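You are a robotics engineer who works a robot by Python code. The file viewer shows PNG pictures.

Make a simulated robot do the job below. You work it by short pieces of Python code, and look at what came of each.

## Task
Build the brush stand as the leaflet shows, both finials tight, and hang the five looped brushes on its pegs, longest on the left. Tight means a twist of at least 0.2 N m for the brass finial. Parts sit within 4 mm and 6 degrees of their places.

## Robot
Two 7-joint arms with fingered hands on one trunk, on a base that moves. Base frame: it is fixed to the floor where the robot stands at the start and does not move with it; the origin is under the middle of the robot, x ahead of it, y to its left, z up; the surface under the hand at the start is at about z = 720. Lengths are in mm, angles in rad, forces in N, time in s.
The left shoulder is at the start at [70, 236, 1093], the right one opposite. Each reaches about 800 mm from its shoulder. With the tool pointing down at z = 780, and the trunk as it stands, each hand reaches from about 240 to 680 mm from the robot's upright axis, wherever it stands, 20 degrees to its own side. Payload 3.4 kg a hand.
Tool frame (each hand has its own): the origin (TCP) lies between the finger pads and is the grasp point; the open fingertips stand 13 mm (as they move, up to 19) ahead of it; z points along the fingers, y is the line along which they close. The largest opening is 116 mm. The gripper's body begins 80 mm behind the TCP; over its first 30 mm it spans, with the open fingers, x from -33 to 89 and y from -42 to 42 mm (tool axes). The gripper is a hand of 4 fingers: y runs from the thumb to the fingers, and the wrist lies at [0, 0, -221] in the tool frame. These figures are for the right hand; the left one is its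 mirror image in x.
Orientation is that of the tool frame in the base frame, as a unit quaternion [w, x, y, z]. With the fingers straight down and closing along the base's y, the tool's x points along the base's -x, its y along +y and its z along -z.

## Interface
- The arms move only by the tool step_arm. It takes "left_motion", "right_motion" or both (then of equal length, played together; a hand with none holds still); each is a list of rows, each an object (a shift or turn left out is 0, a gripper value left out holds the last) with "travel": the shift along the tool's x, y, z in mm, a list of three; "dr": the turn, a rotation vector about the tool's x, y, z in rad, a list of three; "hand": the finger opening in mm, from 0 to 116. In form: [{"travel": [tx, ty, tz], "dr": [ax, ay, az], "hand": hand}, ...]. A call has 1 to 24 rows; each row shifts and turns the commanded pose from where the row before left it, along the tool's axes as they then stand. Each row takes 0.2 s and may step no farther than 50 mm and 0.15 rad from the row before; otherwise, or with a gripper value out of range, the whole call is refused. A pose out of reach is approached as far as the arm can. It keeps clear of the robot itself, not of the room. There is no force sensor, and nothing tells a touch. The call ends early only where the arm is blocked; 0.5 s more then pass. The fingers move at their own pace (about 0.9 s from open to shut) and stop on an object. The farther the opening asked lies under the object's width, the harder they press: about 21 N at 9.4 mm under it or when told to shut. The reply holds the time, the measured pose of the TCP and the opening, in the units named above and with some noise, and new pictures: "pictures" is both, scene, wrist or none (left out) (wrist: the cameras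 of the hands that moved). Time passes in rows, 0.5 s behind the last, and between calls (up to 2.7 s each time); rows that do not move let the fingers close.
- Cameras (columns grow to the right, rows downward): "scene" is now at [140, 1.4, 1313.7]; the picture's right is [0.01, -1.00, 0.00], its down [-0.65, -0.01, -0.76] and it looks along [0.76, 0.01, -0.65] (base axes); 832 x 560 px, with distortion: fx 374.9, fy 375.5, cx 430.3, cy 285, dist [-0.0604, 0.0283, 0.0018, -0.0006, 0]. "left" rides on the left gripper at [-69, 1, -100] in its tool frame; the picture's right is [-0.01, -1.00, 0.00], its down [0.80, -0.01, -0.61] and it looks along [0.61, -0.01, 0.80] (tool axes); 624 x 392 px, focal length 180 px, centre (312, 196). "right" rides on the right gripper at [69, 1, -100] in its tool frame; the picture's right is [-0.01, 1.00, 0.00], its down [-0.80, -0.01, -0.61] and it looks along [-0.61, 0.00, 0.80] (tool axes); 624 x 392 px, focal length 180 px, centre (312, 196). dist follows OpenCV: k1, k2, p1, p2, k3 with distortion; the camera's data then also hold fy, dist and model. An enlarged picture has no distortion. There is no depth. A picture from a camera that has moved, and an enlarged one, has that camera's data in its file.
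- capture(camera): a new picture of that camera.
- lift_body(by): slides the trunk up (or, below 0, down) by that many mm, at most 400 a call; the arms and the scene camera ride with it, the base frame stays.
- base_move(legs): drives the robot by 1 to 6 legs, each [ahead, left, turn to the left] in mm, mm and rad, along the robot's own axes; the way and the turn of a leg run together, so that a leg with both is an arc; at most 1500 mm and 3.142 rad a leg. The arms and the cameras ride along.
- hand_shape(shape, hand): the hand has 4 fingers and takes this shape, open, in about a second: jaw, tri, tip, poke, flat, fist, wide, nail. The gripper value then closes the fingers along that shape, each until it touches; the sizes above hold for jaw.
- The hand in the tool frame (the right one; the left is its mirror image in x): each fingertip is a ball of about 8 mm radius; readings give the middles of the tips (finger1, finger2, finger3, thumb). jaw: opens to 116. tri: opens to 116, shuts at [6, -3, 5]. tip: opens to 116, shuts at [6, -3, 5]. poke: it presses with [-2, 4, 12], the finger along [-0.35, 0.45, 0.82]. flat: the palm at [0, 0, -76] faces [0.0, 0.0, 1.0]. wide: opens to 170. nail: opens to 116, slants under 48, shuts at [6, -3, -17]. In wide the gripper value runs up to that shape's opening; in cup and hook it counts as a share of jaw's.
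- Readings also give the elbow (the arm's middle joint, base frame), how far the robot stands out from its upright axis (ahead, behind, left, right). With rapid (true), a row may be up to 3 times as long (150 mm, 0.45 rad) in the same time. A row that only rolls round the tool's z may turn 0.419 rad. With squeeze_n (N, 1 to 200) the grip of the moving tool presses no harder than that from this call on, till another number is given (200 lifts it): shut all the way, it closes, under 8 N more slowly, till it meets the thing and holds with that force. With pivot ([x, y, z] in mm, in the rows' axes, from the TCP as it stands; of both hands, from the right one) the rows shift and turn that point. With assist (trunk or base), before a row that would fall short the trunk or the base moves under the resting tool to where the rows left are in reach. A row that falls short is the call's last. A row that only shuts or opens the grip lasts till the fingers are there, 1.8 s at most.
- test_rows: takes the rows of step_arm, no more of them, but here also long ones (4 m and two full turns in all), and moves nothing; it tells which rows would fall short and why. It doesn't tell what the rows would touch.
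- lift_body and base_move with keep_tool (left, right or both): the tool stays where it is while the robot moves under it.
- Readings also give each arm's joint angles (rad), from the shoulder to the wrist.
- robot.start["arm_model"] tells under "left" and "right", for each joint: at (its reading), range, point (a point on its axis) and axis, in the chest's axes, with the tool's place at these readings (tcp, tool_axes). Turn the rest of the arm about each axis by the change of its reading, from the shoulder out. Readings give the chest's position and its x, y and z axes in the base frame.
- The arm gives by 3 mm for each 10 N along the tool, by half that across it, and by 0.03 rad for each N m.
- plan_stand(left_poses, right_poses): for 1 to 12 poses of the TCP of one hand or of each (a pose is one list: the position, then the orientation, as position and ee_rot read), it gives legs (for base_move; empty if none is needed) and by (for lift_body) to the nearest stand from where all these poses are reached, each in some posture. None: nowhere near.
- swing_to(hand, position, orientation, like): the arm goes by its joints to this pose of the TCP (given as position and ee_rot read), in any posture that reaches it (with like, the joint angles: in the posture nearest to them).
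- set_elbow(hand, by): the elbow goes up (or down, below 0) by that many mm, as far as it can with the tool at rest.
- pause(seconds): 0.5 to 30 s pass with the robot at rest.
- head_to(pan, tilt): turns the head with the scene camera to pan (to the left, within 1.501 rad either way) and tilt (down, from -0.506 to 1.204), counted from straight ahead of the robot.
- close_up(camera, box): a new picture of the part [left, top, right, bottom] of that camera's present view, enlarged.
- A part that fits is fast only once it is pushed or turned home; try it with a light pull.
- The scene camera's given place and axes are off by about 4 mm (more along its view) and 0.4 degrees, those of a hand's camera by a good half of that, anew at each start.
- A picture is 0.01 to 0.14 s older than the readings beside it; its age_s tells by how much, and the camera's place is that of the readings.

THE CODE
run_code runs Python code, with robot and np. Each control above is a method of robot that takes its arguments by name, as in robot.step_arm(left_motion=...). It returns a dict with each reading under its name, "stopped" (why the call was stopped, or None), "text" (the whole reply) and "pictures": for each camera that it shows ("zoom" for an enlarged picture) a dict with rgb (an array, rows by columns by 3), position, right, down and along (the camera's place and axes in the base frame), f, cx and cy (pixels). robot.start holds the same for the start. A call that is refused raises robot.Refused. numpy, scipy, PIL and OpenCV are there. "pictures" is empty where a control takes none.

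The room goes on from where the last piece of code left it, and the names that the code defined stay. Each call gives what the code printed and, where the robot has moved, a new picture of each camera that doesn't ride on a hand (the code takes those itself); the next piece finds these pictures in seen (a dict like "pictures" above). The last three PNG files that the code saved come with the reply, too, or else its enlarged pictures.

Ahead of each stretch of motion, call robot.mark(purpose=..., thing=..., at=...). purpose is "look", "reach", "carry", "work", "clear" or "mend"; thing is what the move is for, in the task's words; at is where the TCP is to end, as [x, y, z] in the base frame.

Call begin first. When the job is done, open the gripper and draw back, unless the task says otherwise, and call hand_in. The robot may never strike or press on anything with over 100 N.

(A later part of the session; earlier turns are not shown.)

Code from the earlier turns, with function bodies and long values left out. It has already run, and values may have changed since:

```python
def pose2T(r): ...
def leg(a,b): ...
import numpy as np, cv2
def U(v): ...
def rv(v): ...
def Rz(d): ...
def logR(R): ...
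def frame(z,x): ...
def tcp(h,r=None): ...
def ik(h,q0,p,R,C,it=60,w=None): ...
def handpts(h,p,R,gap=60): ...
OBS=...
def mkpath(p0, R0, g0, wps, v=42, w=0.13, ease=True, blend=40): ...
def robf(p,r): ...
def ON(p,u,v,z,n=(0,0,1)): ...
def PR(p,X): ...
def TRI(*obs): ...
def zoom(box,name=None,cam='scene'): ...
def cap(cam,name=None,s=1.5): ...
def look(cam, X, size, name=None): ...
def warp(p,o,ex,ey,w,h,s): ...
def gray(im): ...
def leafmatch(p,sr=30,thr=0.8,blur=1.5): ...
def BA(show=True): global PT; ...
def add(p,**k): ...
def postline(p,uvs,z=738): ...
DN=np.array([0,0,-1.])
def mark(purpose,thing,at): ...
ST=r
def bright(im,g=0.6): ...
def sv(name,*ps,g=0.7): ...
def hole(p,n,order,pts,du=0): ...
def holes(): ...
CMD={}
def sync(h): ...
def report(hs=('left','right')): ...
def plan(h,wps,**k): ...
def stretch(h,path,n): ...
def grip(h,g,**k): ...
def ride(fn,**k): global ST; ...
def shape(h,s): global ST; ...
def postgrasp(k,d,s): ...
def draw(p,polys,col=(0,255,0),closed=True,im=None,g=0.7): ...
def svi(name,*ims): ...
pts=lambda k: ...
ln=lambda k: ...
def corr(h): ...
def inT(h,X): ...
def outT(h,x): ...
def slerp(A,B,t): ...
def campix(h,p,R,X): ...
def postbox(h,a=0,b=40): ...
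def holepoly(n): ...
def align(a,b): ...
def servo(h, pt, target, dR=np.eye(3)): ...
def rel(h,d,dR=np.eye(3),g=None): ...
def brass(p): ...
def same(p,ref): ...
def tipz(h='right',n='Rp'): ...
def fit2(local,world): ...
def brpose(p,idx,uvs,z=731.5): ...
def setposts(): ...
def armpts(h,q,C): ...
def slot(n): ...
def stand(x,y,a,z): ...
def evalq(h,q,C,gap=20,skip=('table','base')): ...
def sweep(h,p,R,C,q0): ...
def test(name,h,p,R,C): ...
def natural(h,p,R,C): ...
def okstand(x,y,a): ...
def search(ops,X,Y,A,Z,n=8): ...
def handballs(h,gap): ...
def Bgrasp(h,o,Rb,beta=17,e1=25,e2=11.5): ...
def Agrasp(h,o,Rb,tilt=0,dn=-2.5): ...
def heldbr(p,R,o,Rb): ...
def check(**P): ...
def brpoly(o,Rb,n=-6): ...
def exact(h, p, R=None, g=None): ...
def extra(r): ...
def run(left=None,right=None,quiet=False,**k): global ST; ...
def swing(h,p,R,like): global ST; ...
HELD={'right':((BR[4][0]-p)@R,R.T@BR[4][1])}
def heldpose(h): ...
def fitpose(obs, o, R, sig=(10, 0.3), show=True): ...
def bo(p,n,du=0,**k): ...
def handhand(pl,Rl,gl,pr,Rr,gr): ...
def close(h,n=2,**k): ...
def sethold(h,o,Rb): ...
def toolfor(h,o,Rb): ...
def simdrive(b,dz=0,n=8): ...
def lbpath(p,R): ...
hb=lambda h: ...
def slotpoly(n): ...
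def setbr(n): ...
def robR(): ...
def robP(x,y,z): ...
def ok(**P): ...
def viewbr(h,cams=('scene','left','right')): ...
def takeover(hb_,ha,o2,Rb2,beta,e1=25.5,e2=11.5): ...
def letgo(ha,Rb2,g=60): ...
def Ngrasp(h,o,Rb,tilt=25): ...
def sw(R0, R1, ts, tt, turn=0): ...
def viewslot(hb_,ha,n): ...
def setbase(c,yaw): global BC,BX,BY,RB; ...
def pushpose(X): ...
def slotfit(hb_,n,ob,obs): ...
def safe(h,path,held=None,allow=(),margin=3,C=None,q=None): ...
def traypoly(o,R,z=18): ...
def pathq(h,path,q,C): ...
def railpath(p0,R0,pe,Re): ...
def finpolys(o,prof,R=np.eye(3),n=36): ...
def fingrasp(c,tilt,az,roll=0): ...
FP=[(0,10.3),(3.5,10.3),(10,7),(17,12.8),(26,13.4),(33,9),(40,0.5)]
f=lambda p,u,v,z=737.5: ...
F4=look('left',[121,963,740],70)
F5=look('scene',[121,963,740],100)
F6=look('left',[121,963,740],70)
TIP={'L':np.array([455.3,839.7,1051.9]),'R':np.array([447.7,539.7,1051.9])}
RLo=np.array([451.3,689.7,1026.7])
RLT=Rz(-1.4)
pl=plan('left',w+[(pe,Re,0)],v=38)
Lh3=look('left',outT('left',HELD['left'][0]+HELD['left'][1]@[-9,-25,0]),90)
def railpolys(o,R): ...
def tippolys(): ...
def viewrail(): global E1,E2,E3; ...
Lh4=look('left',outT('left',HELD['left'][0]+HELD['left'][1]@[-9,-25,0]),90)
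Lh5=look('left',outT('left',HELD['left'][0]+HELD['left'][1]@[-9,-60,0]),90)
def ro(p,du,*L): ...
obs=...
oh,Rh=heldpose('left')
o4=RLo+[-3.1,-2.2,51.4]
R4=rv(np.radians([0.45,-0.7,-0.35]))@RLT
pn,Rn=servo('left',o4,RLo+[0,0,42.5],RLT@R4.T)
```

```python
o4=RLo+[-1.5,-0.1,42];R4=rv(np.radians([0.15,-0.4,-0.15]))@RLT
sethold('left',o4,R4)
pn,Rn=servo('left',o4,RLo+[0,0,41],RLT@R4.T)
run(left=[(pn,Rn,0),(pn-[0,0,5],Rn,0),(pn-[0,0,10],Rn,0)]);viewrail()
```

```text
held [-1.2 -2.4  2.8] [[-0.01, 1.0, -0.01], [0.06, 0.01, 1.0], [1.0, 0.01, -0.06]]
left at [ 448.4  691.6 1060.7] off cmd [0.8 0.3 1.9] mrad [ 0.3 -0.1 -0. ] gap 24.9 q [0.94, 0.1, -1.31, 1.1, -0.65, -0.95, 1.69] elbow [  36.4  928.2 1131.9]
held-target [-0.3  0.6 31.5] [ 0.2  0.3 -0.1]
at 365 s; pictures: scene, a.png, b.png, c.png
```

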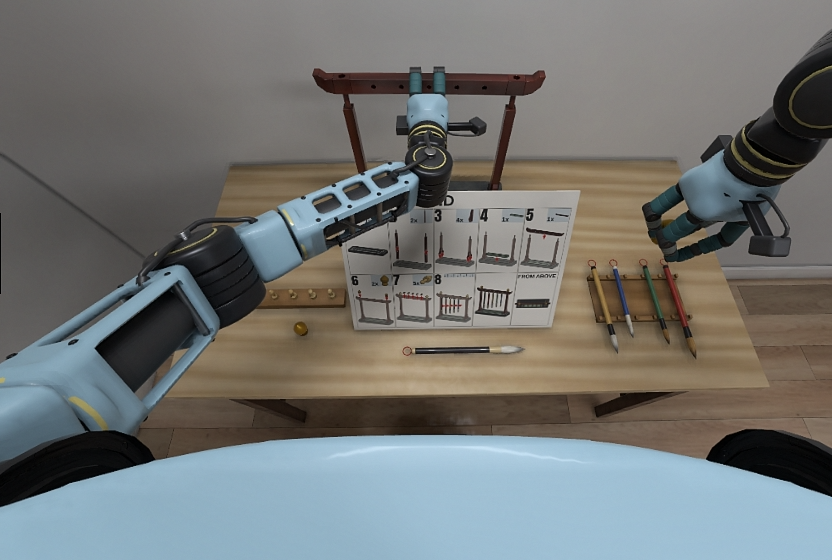

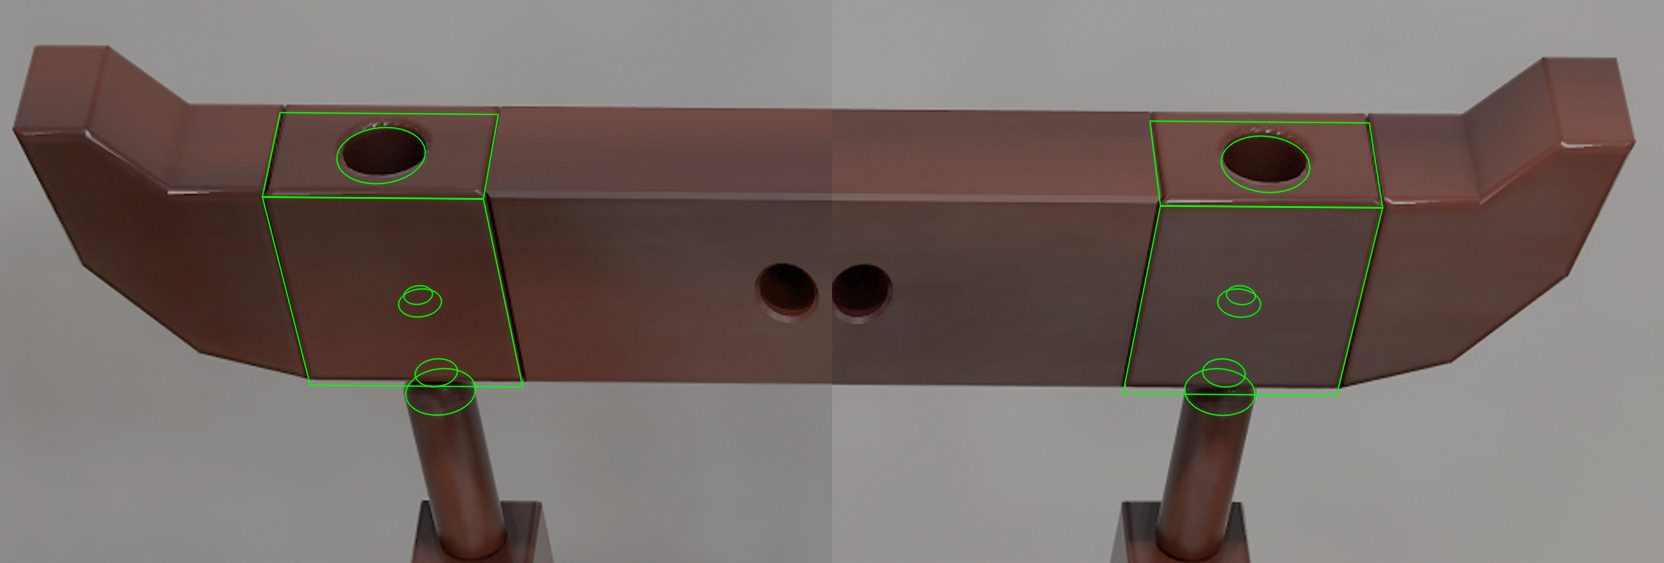

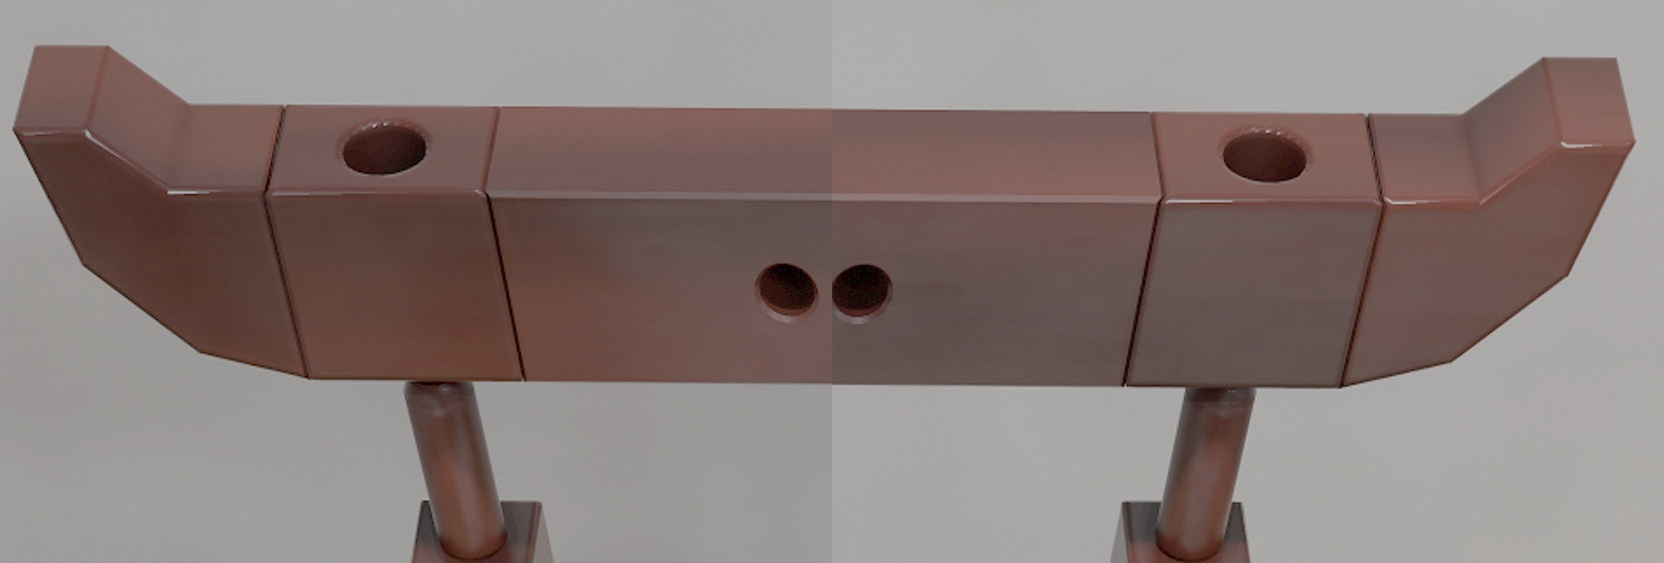

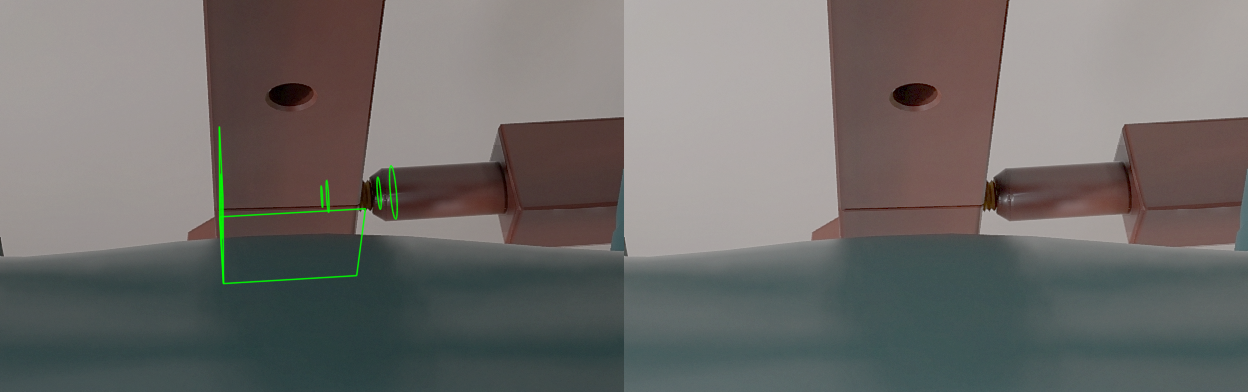

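```python
run(left=[rel('left',[-0.5,-0.2,-4]),rel('left',[-0.5,-0.2,-9]),rel('left',[-0.5,-0.2,-15])]);viewrail()
```

```text
left at [ 447.8  691.8 1045.7] off cmd [0.7 0.7 1.9] mrad [-0.1 -1.5 -3.1] gap 24.9 q [0.93, 0.08, -1.32, 1.05, -0.69, -0.94, 1.74] elbow [  30.3  921.3 1130.1]
held-target [-0.9  0.8 16.5] [ 0.2  0.2 -0.2]
at 369 s; pictures: scene, a.png, b.png, c.png
```

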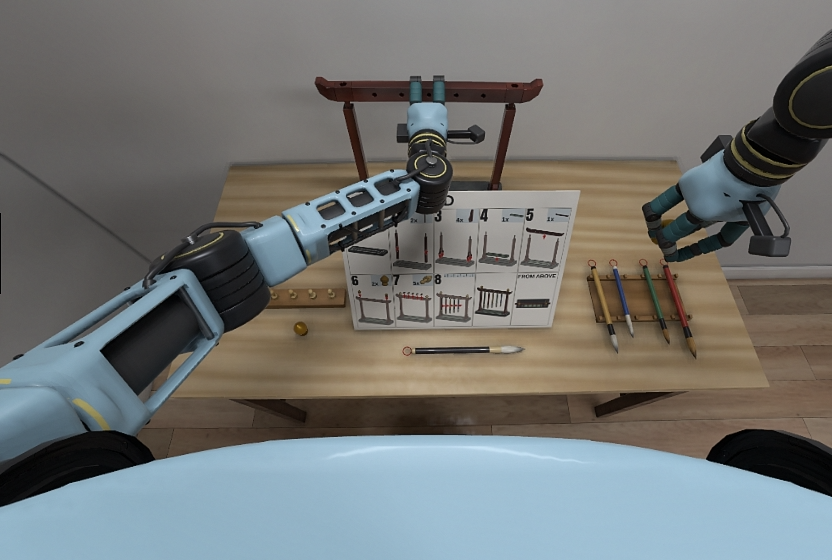

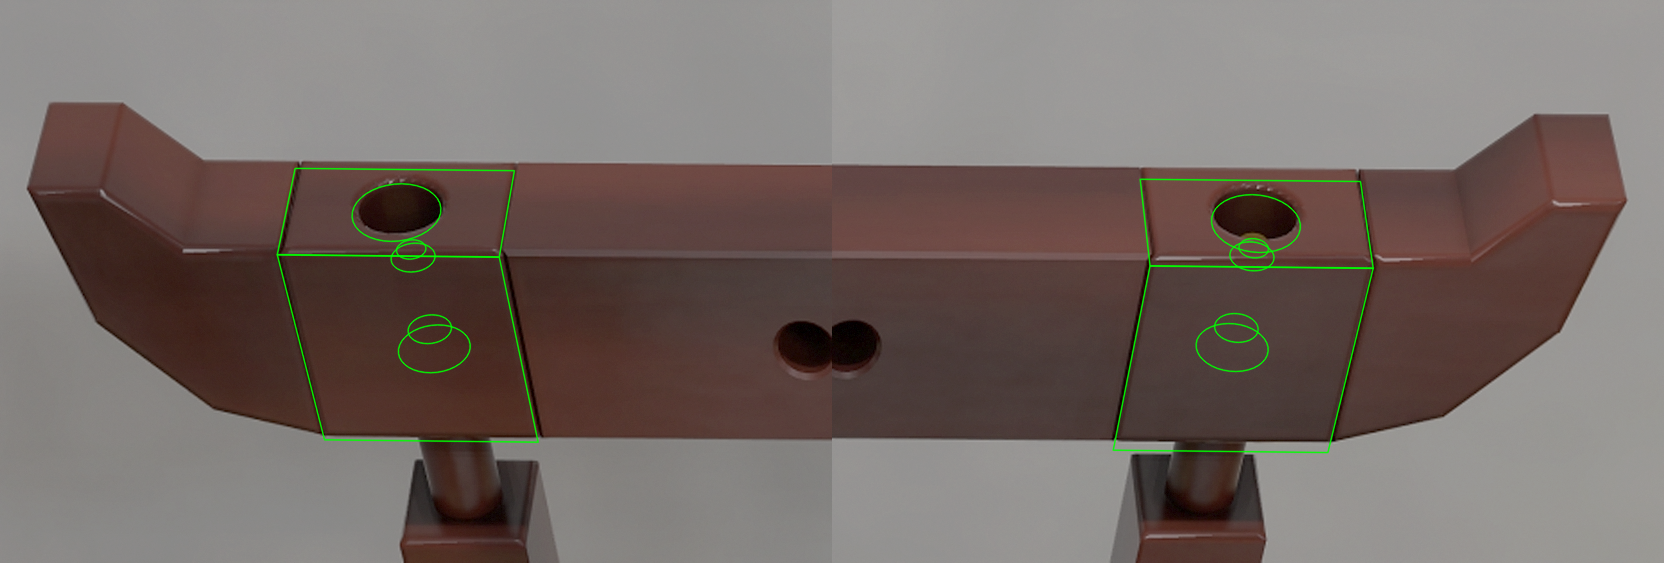

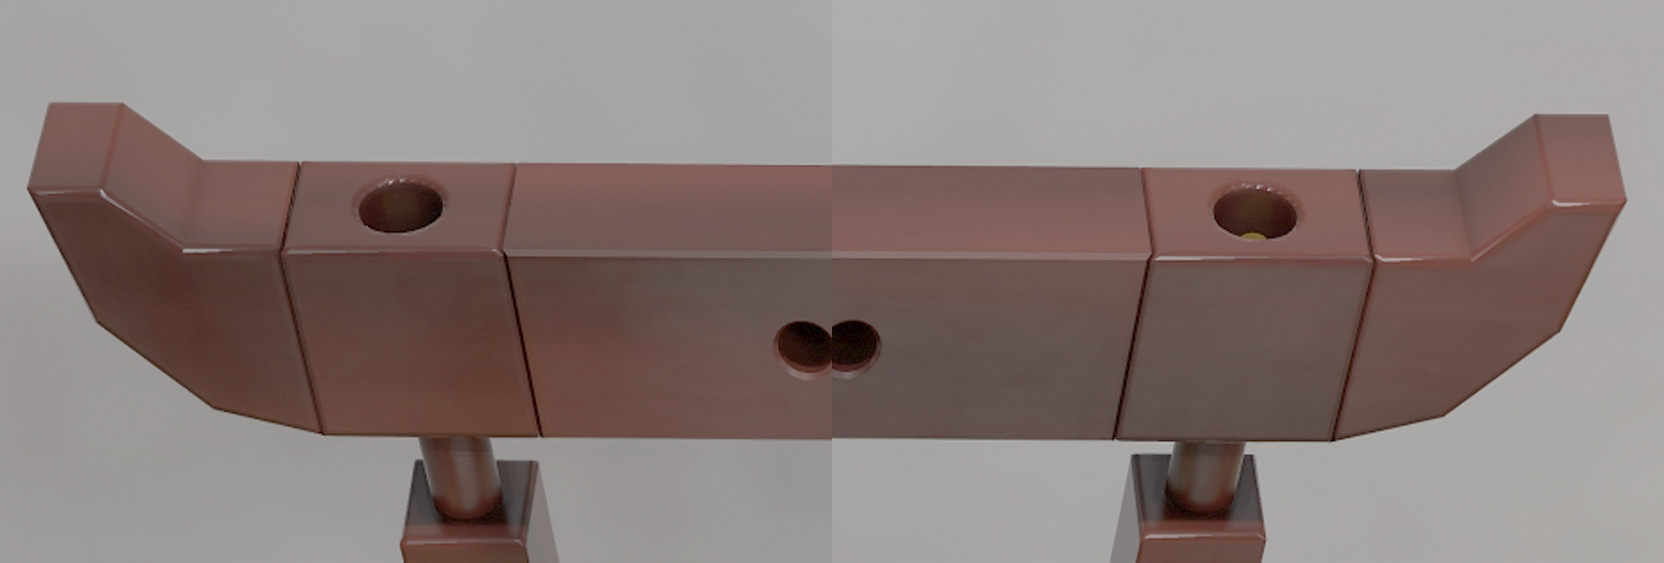

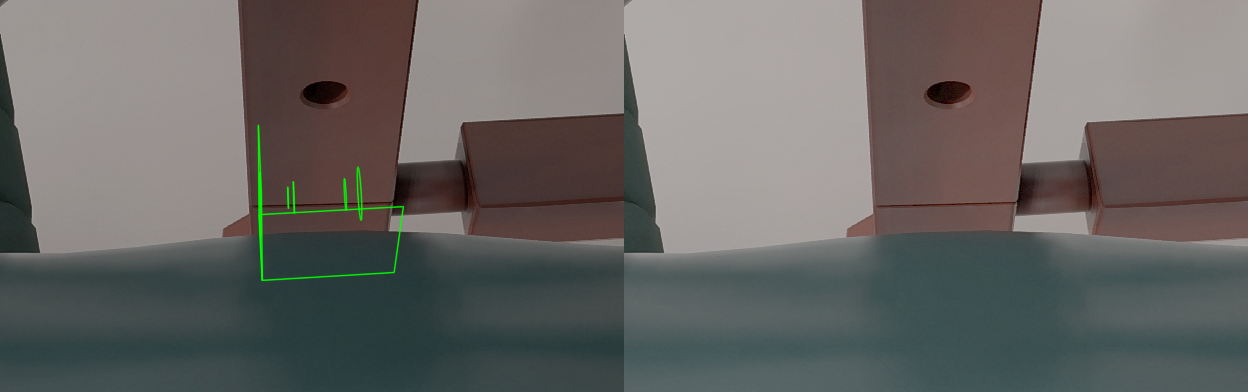

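```python
mark('work','press the rail home on the posts',CMD['left'][0]-[0,0,18])
pl=[rel('left',[-0.4,0,-7]),rel('left',[-0.5,0,-13]),rel('left',[-0.5,0,-17]),rel('left',[-0.5,0,-19.5])];safe('left',pl)
run(left=pl);viewrail()
```

```text
left 4 rows; ik err 0.1 q [0.91, 0.04, -1.34, 0.95, -0.74, -0.9, 1.82] q2max 0.06 elbow [  29.1  909.8 1126. ] {'hand-leaf': (13, 3), 'arm-leaf': (20, 3)}
left at [ 445.2  690.6 1029.2] off cmd [-1.4 -0.4  4.9] mrad [ 1.5 -7.6 -0.3] gap 24.9 q [0.91, 0.05, -1.33, 0.98, -0.74, -0.92, 1.8] elbow [  29.4  917.  1124.9]
held-target [-3.5 -0.3 -0. ] [ 0.3 -0.1 -0.1]
at 371 s; pictures: scene, a.png, b.png, c.png
```

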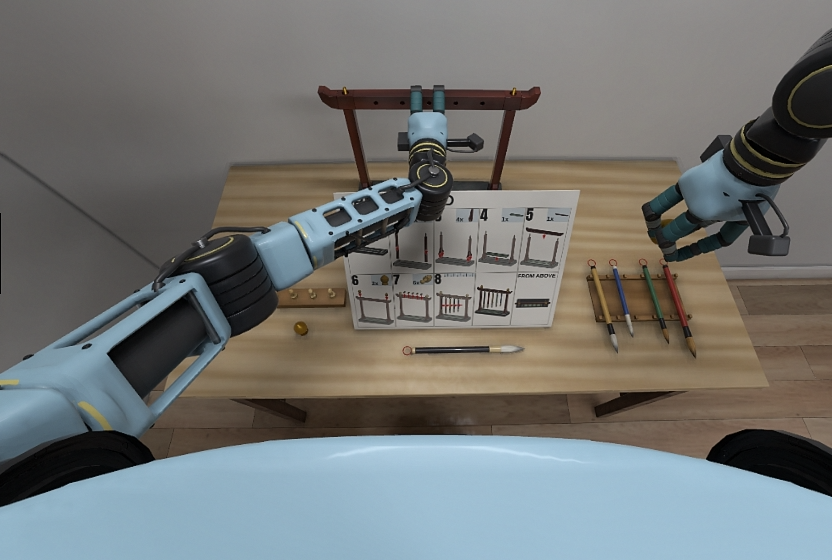

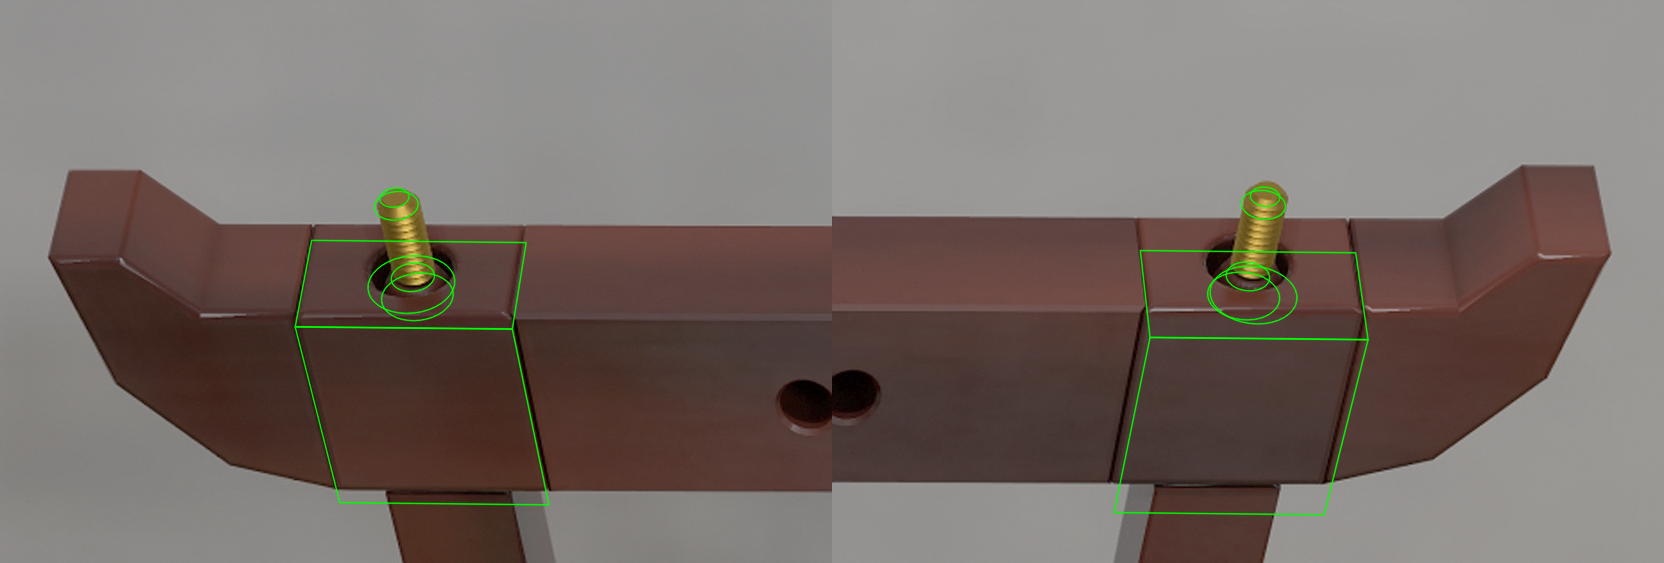

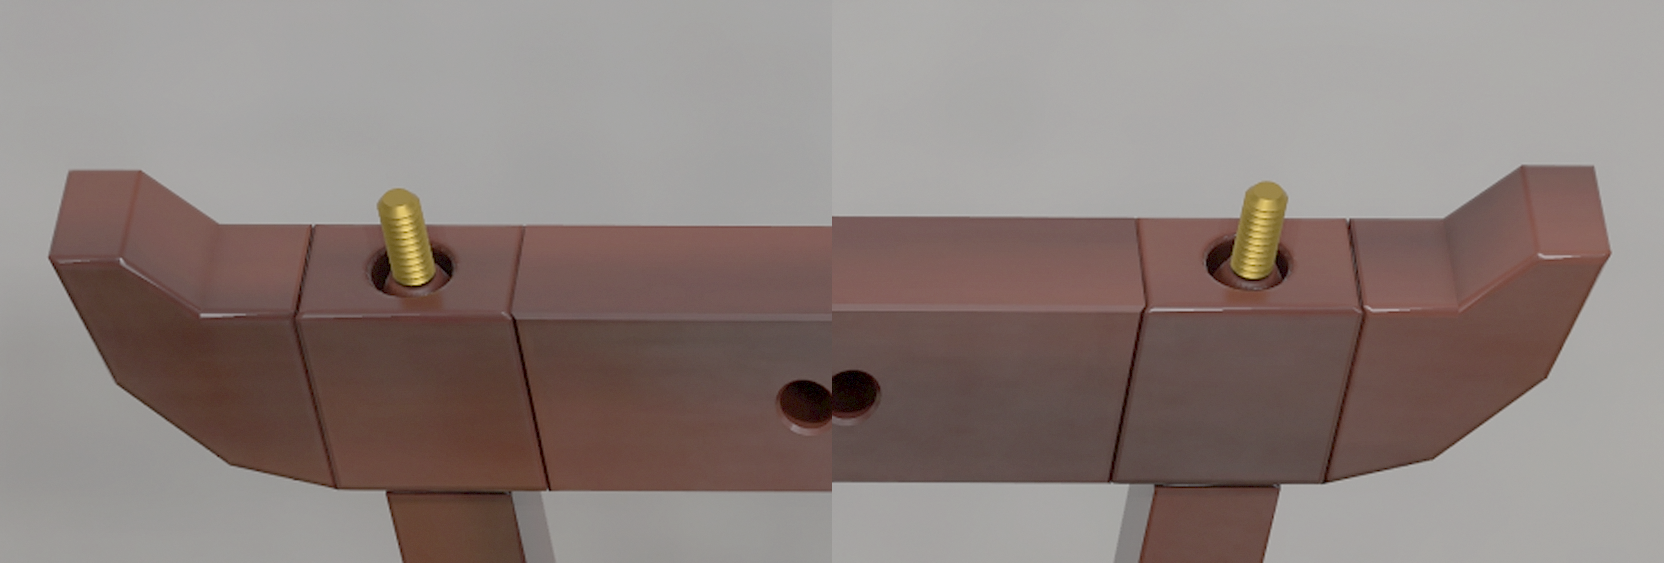

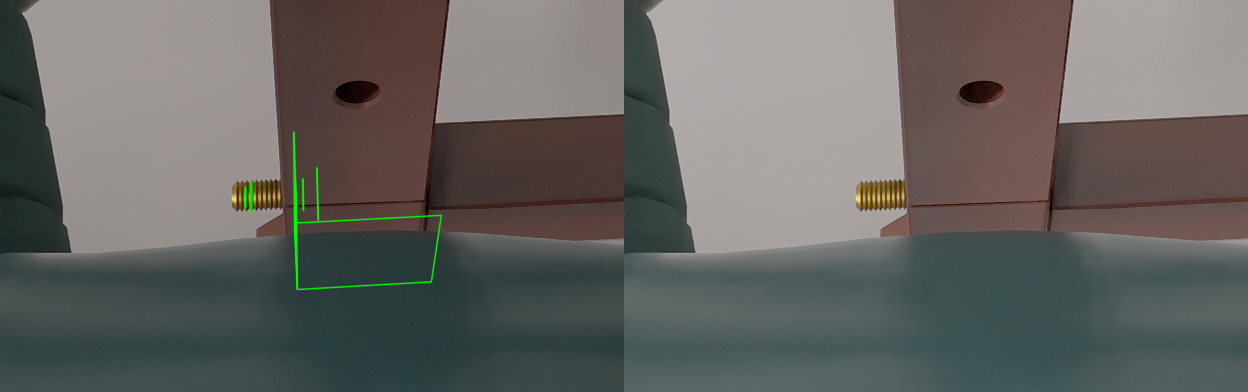

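```python
OBS['railon']=(RLo,RLT,[9,197,14]);HELD.pop('left',None)
t1=TRI((F4,256,252),(F5,984-624,235),(F6,774-624,244));print(t1)
FIN1=np.r_[t1[0][:2],719.5]
svi('a.png',draw(F4,finpolys(FIN1,FP)),draw(F6,finpolys(FIN1,FP)));svi('b.png',draw(F5,finpolys(FIN1,FP)))
def screwpose(h,k,a,z):
    # a: degrees turned clockwise from the start roll; z: height of the finial's foot
    s=1 if h=='right' else -1;R=Rz(-a)@frame(DN,[s,0,0]);return np.r_[TIP[k][:2],z]-R@[-19*s,0,27],R
for X in(-60,-110,-150):
  for Z in(1340,1400):
    C=stand(X,690,0,Z);s=''
    for h,k,q0 in(('left','L',[1,0.8,-1.2,1.8,1.2,-1.6,2]),('right','R',[1.2,0.8,-1.3,1.8,1.3,-1.6,2.2])):
        q,ep,er=ik(h,np.array(q0),*screwpose(h,k,0,1050),C,100)
        Q,err=pathq(h,[(*screwpose(h,k,a,1050),0) for a in range(0,281,20)],q,C)
        s+=' %s err %.1f q %s q7end %.2f q6 %.2f'%(h,err,np.round(q,1).tolist(),Q[-1,6],abs(Q[:,5]).max())
    print(X,Z,s)
```

```text
(array([121.6, 965. , 758.9]), array([1.5, 0.6, 1. ]))
-60 1340  left err 0.0 q [1.2, 0.5, -1.1, 1.4, 1.2, -1.7, 2.4] q7end -2.46 q6 1.74 right err 302.7 q [1.3, 0.6, -1.3, 1.5, 1.3, -1.7, 2.4] q7end 3.00 q6 2.01
-60 1400  left err 0.0 q [1.1, 0.5, -1.2, 1.4, 1.1, -1.6, 2.3] q7end -2.47 q6 1.62 right err 287.1 q [1.2, 0.5, -1.3, 1.4, 1.2, -1.6, 2.4] q7end 3.00 q6 2.01
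-110 1340  left err 0.0 q [1.3, 0.4, -1.2, 1.1, 1.2, -1.7, 2.2] q7end -2.62 q6 1.69 right err 268.9 q [1.3, 0.4, -1.3, 1.1, 1.3, -1.6, 2.2] q7end 3.00 q6 2.01
-110 1400  left err 0.1 q [1.2, 0.3, -1.2, 1.0, 1.1, -1.6, 2.2] q7end -2.64 q6 1.58 right err 210.4 q [1.2, 0.4, -1.3, 1.1, 1.2, -1.5, 2.2] q7end 3.00 q6 1.93
-150 1340  left err 0.2 q [1.4, 0.2, -1.2, 0.6, 1.2, -1.6, 2.0] q7end -2.79 q6 1.63 right err 222.2 q [1.4, 0.2, -1.3, 0.7, 1.3, -1.6, 2.1] q7end 3.00 q6 1.93
-150 1400  left err 0.1 q [1.3, 0.1, -1.2, 0.5, 1.1, -1.5, 1.9] q7end -2.82 q6 1.52 right err 176.4 q [1.3, 0.2, -1.3, 0.6, 1.3, -1.5, 2.0] q7end 3.00 q6 1.78
at 371 s; pictures: a.png, b.png
```

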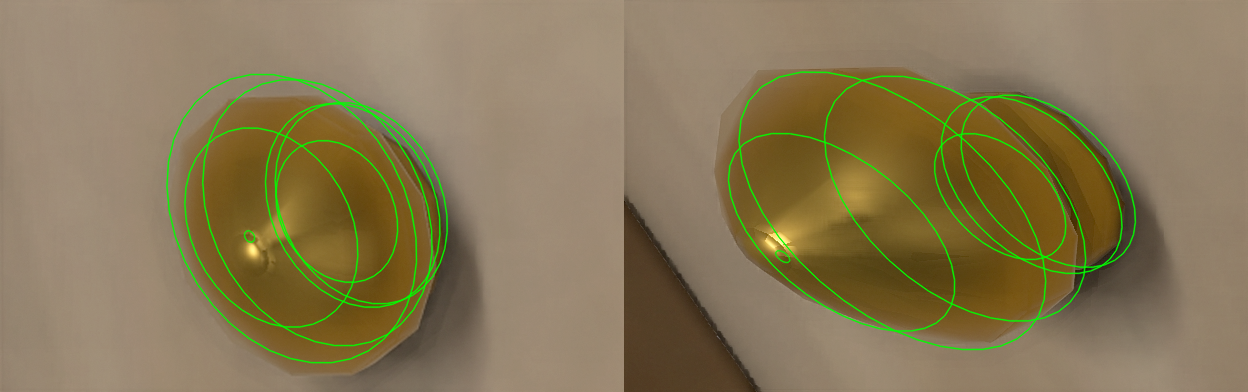

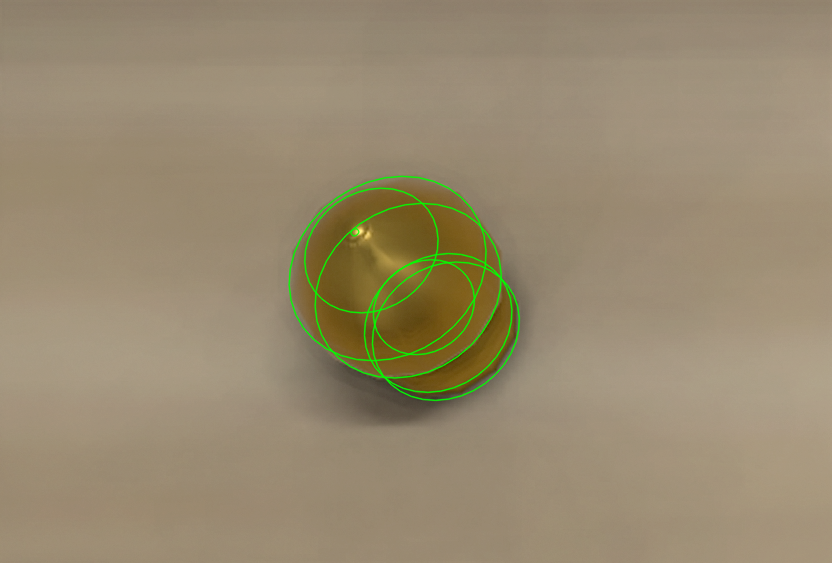

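```python
FIN1=np.array([121.6,965,719.5]);OBS['fin1']=(FIN1+[0,0,20],np.eye(3),[13.5,13.5,20])
Rf1=frame(DN,[-1,0,0]);pf1=FIN1+[0,0,22.5]-Rf1@[19,0,5]
p0,R0=CMD['left']
p1=[(p0+[0,0,3],R0,0),(p0+[0,0,3],R0,46),(p0+[0,0,3.5],R0,48)];p1+=mkpath(*p1[-1],[(p0+[-45,0,8],R0,48)])
p2=mkpath(*p1[-1],[(np.array([330,790,1060.]),sw(R0,Rf1,0.25,0.15),46),(np.array([215,930,980.]),sw(R0,Rf1,0.65,0.55),44),(pf1+[0,0,120],Rf1,42),(pf1+[0,0,55],Rf1,42)])
safe('left',p1+p2,allow=('hand-railon',));ok(left=p1+p2)
mark('clear','rail',p1[-1][0]);run(left=p1,quiet=True)
mark('reach','second brass finial',pf1);run(left=p2)
A=look('left',FIN1+[0,0,20],70);B=look('scene',FIN1+[0,0,20],100)
svi('a.png',draw(A,finpolys(FIN1,FP)),draw(B,finpolys(FIN1,FP)))
E1=look('scene',[*TIP['L'][:2],1035],110);E2=look('scene',[*TIP['R'][:2],1035],110);P=railpolys(RLo,RLT)+tippolys();svi('b.png',draw(E1,P),draw(E2,P))
```

```text
left 25 rows; ik err 0.1 q [0.24, 0.77, -0.67, 1.68, 0.76, -1.41, 2.14] q2max 0.97 elbow [-120.4 1107.2 1091.3] {'hand-leaf': (7, 11), 'hand-pegs': (32, 24), 'hand-fin1': (32, 24), 'hand-railon': (-15, 0), 'arm-leaf': (22, 2)}
left at [142.4 964.4 802.7] off cmd [ 1.8 -0.6  0.7] mrad [-2.3 -3.8 -5.4] gap 42.5 q [0.28, 0.82, -0.74, 1.7, 0.8, -1.38, 2.17] elbow [-115.1 1114.8 1096.9]
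at 382 s; pictures: scene, a.png, b.png
```

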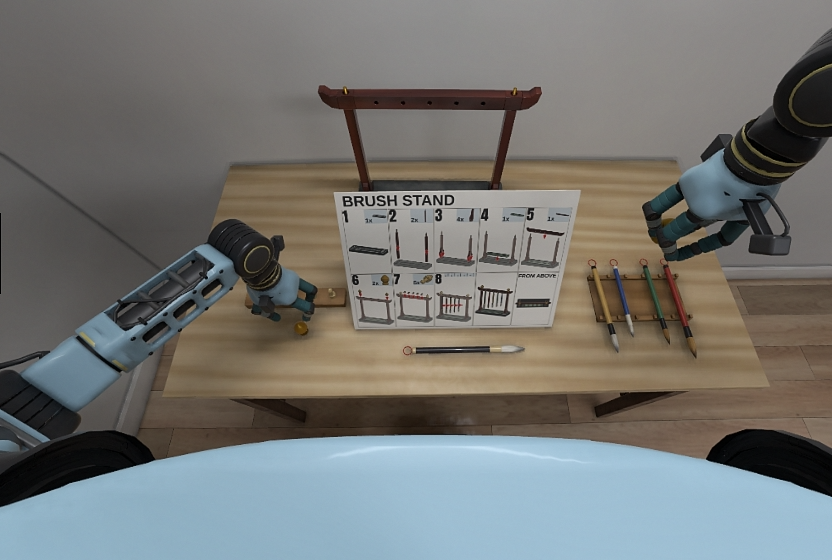

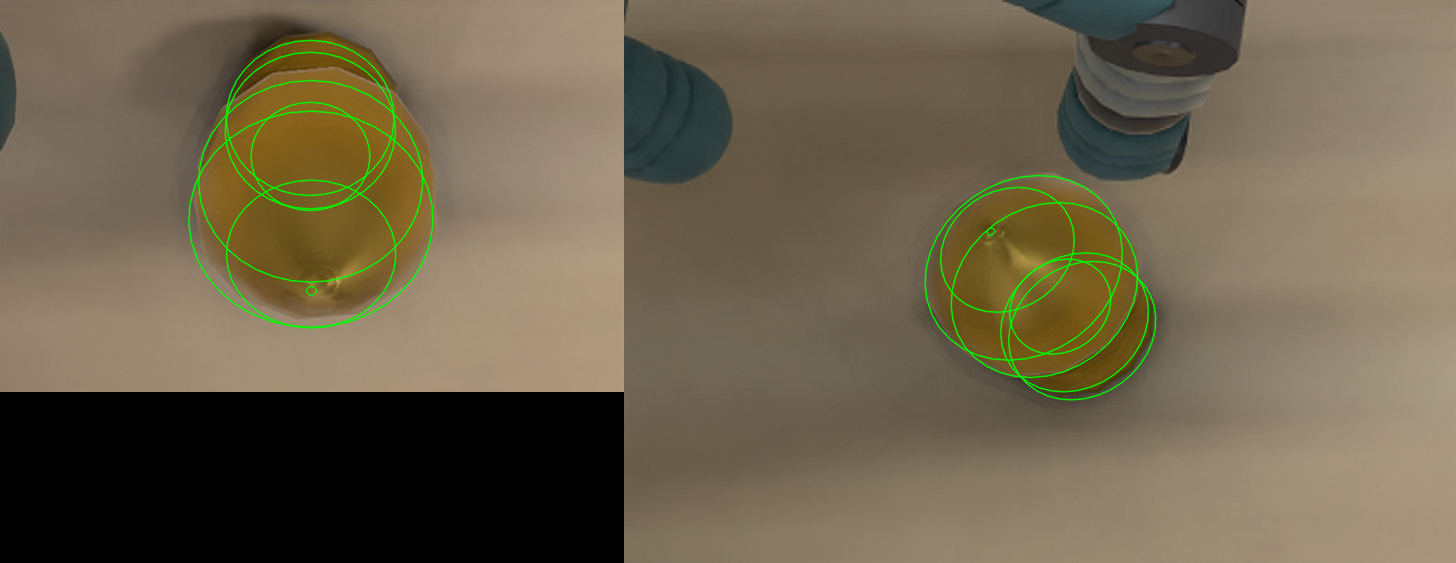

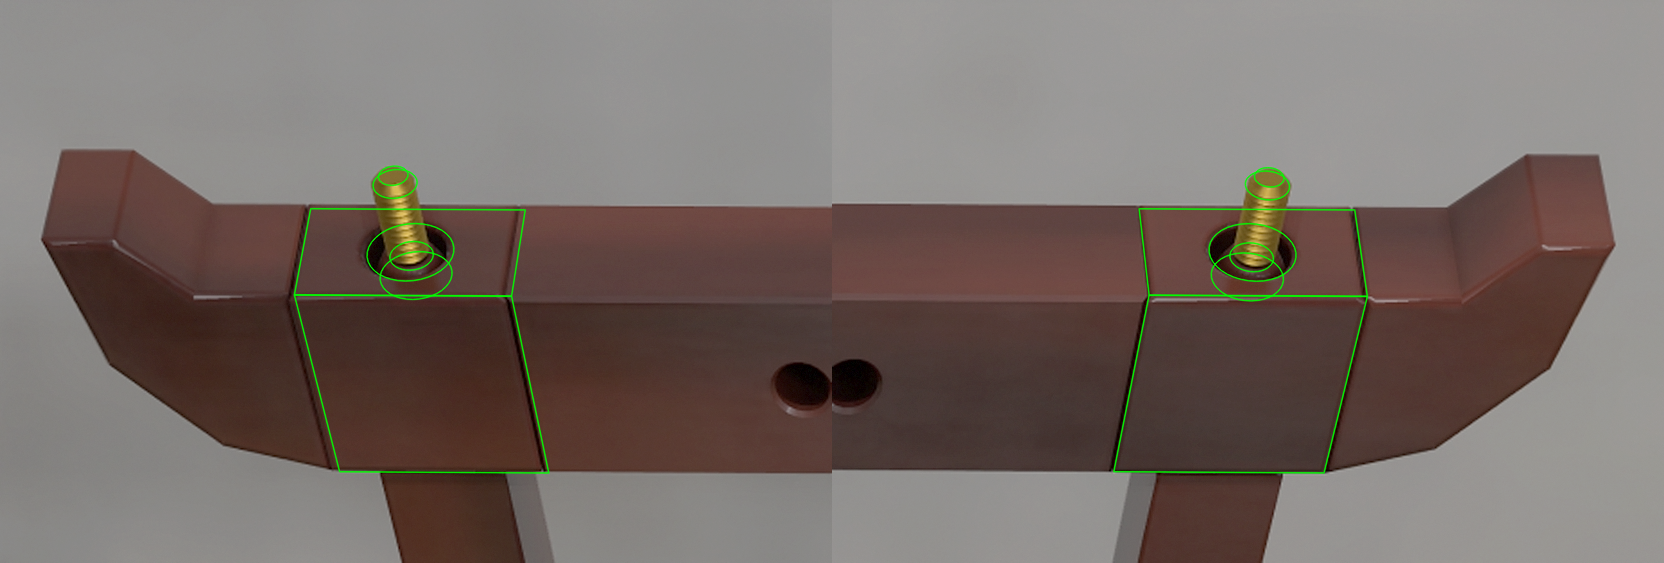

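```python
pl=plan('left',[rel('left',[-0.7,0,-55.5],g=40)]);safe('left',pl,allow=('hand-fin1',));run(left=pl)
pm,Rm=tcp('left');print('finial in tool',(FIN1+[0,0,22.5]-pm)@Rm)
A=look('left',outT('left',[19,0,7]),80);svi('a.png',draw(A,finpolys(FIN1,FP)),bright(A['rgb']))
```

```text
left 2 rows; ik err 0.0 q [0.28, 0.72, -0.79, 1.5, 0.74, -1.26, 2.11] q2max 0.77 elbow [-111.7 1094.2 1081.8] {'hand-table': (13, 1), 'hand-holder': (10, 1), 'hand-pegs': (21, 0), 'hand-fin1': (6, 1)}
left at [141.  964.6 746.8] off cmd [ 1.1 -0.4  0.3] mrad [-1.7 -1.1 -5.4] gap 38.8 q [0.27, 0.72, -0.78, 1.51, 0.74, -1.26, 2.11] elbow [-112.8 1095.5 1083.6]
finial in tool [19.5  0.3  4.8]
at 385 s; pictures: scene, a.png
```

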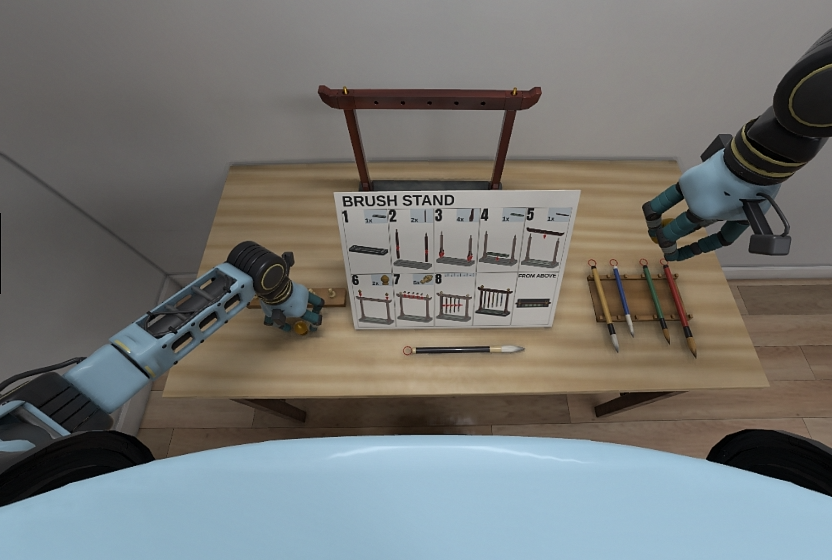

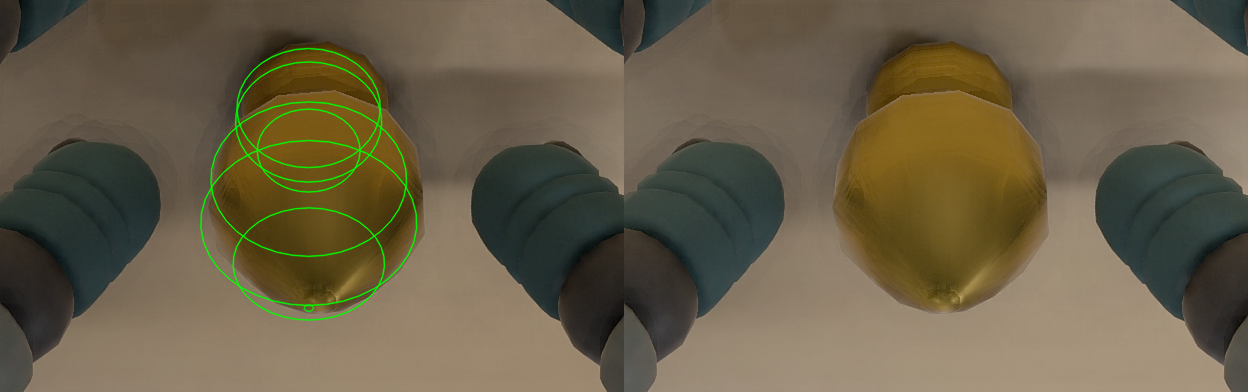

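```python
run(left=[rel('left',[0.7,0,0],g=33)],quiet=True);close('left');print(ST['left_fingertips'])
AL0=look('left',outT('left',[19,0,7]),80);AR0=look('right',outT('right',[-19,0,7]),80);sv('a.png',AL0,AR0)
def occl(h,p,R,X,cam,gap=8):
    B=handpts(h,p,R,gap);d=U(cam-X);v=B[:,:3]-X;t=np.clip(v@d,0,None);return (np.linalg.norm(v-t[:,None]*d,axis=1)-B[:,3]).min()
def screwpose(h,k,ang,z):
    # ang: direction (deg) from the finial to the hand's camera; z: height of the finial's foot
    s=1 if h=='right' else -1;R=frame(DN,s*(Rz(ang)@[1,0,0]));return np.r_[TIP[k][:2],z]-R@[-19*s,0,27],R
cam=np.array([-90+115,690,1380+191]);C=stand(-90,690,0,1380)
for h,k,A_,q0 in(('left','L',range(-45,46,15),[1,0.8,-1.2,1.8,1.2,-1.6,2]),('right','R',range(180,301,15),[1.2,0.8,-1.3,1.8,1.3,-1.6,-1.5])):
    print(h,[(a,round(occl(h,*screwpose(h,k,a,1055),TIP[k]+[-5,0,0],cam)),round(ik(h,np.array(q0),*screwpose(h,k,a,1055),C,100)[0][6],2)) for a in A_])
```

```text
left at [140.4 965.1 747.7] off cmd [-0.2  0.1  1.2] mrad [-2.3 -3.8 -5.4] gap 5.4 q [0.27, 0.72, -0.78, 1.51, 0.74, -1.26, 2.11] elbow [-116.7 1094.  1079.2]
[[-18.7, 4.1, 4.7], [19.3, 17.3, 4.5], [18.9, -18.5, 4.2], [-18.7, -5.1, 4.7]]
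left [(-45, 5, np.float64(1.52)), (-30, 8, np.float64(1.76)), (-15, 10, np.float64(2.01)), (0, 13, np.float64(2.25)), (15, 15, np.float64(2.51)), (30, 12, np.float64(2.76)), (45, 10, np.float64(3.0))]
right [(180, 0, np.float64(-0.72)), (195, -4, np.float64(-0.99)), (210, -4, np.float64(-1.26)), (225, 5, np.float64(-1.54)), (240, 3, np.float64(-1.81)), (255, 2, np.float64(-2.09)), (270, 3, np.float64(-2.36)), (285, 5, np.float64(-2.64)), (300, 7, np.float64(-2.91))]
at 394 s; pictures: scene, a.png
```

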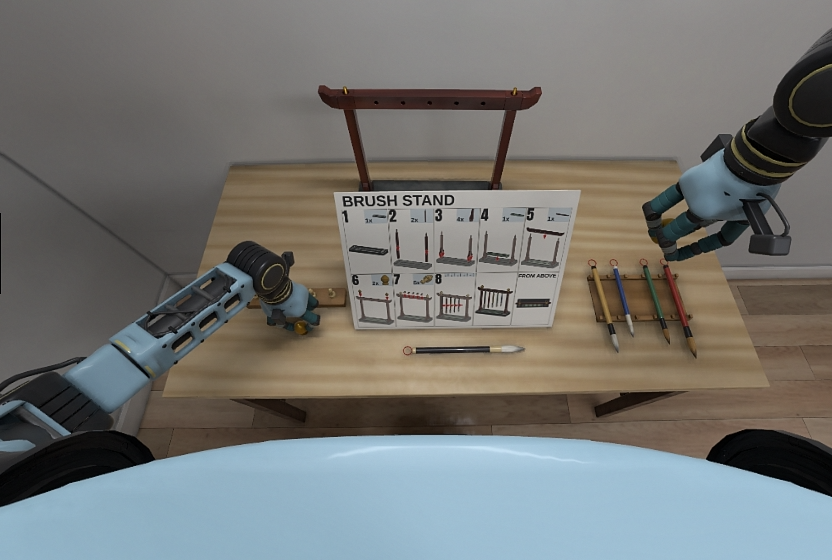

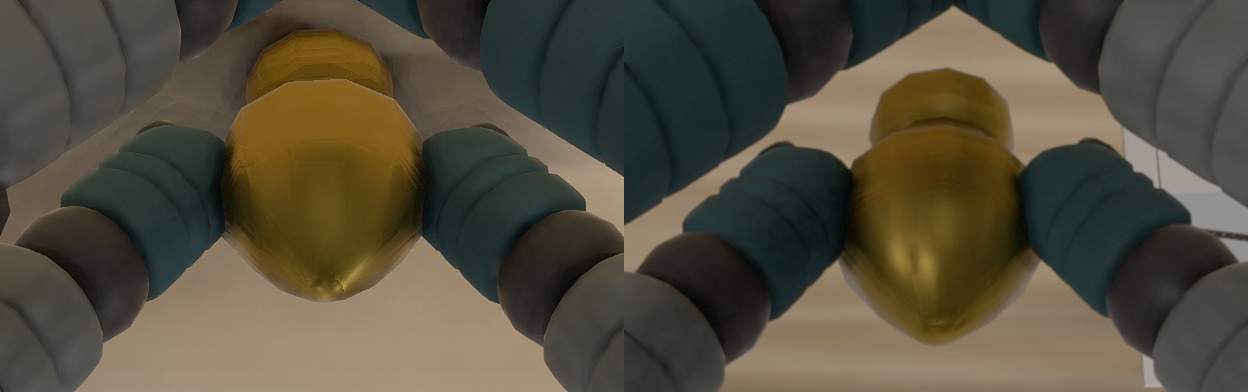

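```python
del OBS['fin1'];sethold('left',FIN1+[0.5,-0.3,0.5],np.eye(3))
finBL=np.array([[19,0,z,14] for z in(-5,5,16)])
p0,R0=CMD['left']
pl=plan('left',[(p0+[0,0,60],R0,0),(np.array([185,935,1020.]),R0,0)]);safe('left',pl,held=finBL,allow=('held-table',))
mark('carry','both finials to the screws on the posts',screwpose('left','L',20,1064)[0])
run(left=pl)
ride(robot.lift_body,by=93)
simdrive([-92,690,0])
ride(robot.base_move,legs=[leg(pose2T(ST),[-92,690,0])]);print(extra(ST))
E1=look('scene',[*TIP['L'][:2],1045],90);E2=look('scene',[*TIP['R'][:2],1045],90);P=railpolys(RLo,RLT)+tippolys();svi('b.png',draw(E1,P),draw(E2,P))
report()
```

```text
held [18.4 -0.5 27.6] [[-1.0, 0.01, -0.0], [0.01, 1.0, -0.0], [0.0, -0.0, -1.0]]
left 9 rows; ik err 0.2 q [0.67, 0.77, -0.59, 1.91, 1.05, -1.96, 2.3] q2max 0.84 elbow [ -44.5 1107.5 1138.4] {'hand-table': (33, 0), 'hand-holder': (23, 0), 'hand-pegs': (21, 0), 'held-table': (17, 0)}
left at [ 186.4  936.1 1021.1] off cmd [1.4 1.1 1.1] mrad [-2.3 -3.8 -5.4] gap 5.4 q [0.8, 0.9, -0.79, 1.92, 1.18, -1.84, 2.37] elbow [ -44.4 1127.3 1172.3]
robot [-262.5  695.    -0. ] -0.007 chest z 1380.6
drive {} okstand True
robot [-93.5 692.8   0. ] 0.001 chest z 1381.6
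[]
left at [ 353.2  935.1 1112.8] off cmd [1.4 1.1 1.1] mrad [-2.3 -3.8 -5.4] gap 5.4 q [0.8, 0.9, -0.78, 1.93, 1.18, -1.84, 2.37] elbow [ 124.2 1126.8 1266.9]
right at [ 279.7  380.4 1177.7] off cmd [-4.2  0.2 -1.3] mrad [ -2.7  -1.9 -10.7] gap 7.7 q [1.26, 1.42, -1.18, 2.21, 1.59, -1.66, -0.79] elbow [  43.1  185.3 1367.2]
at 402 s; pictures: scene, b.png
```

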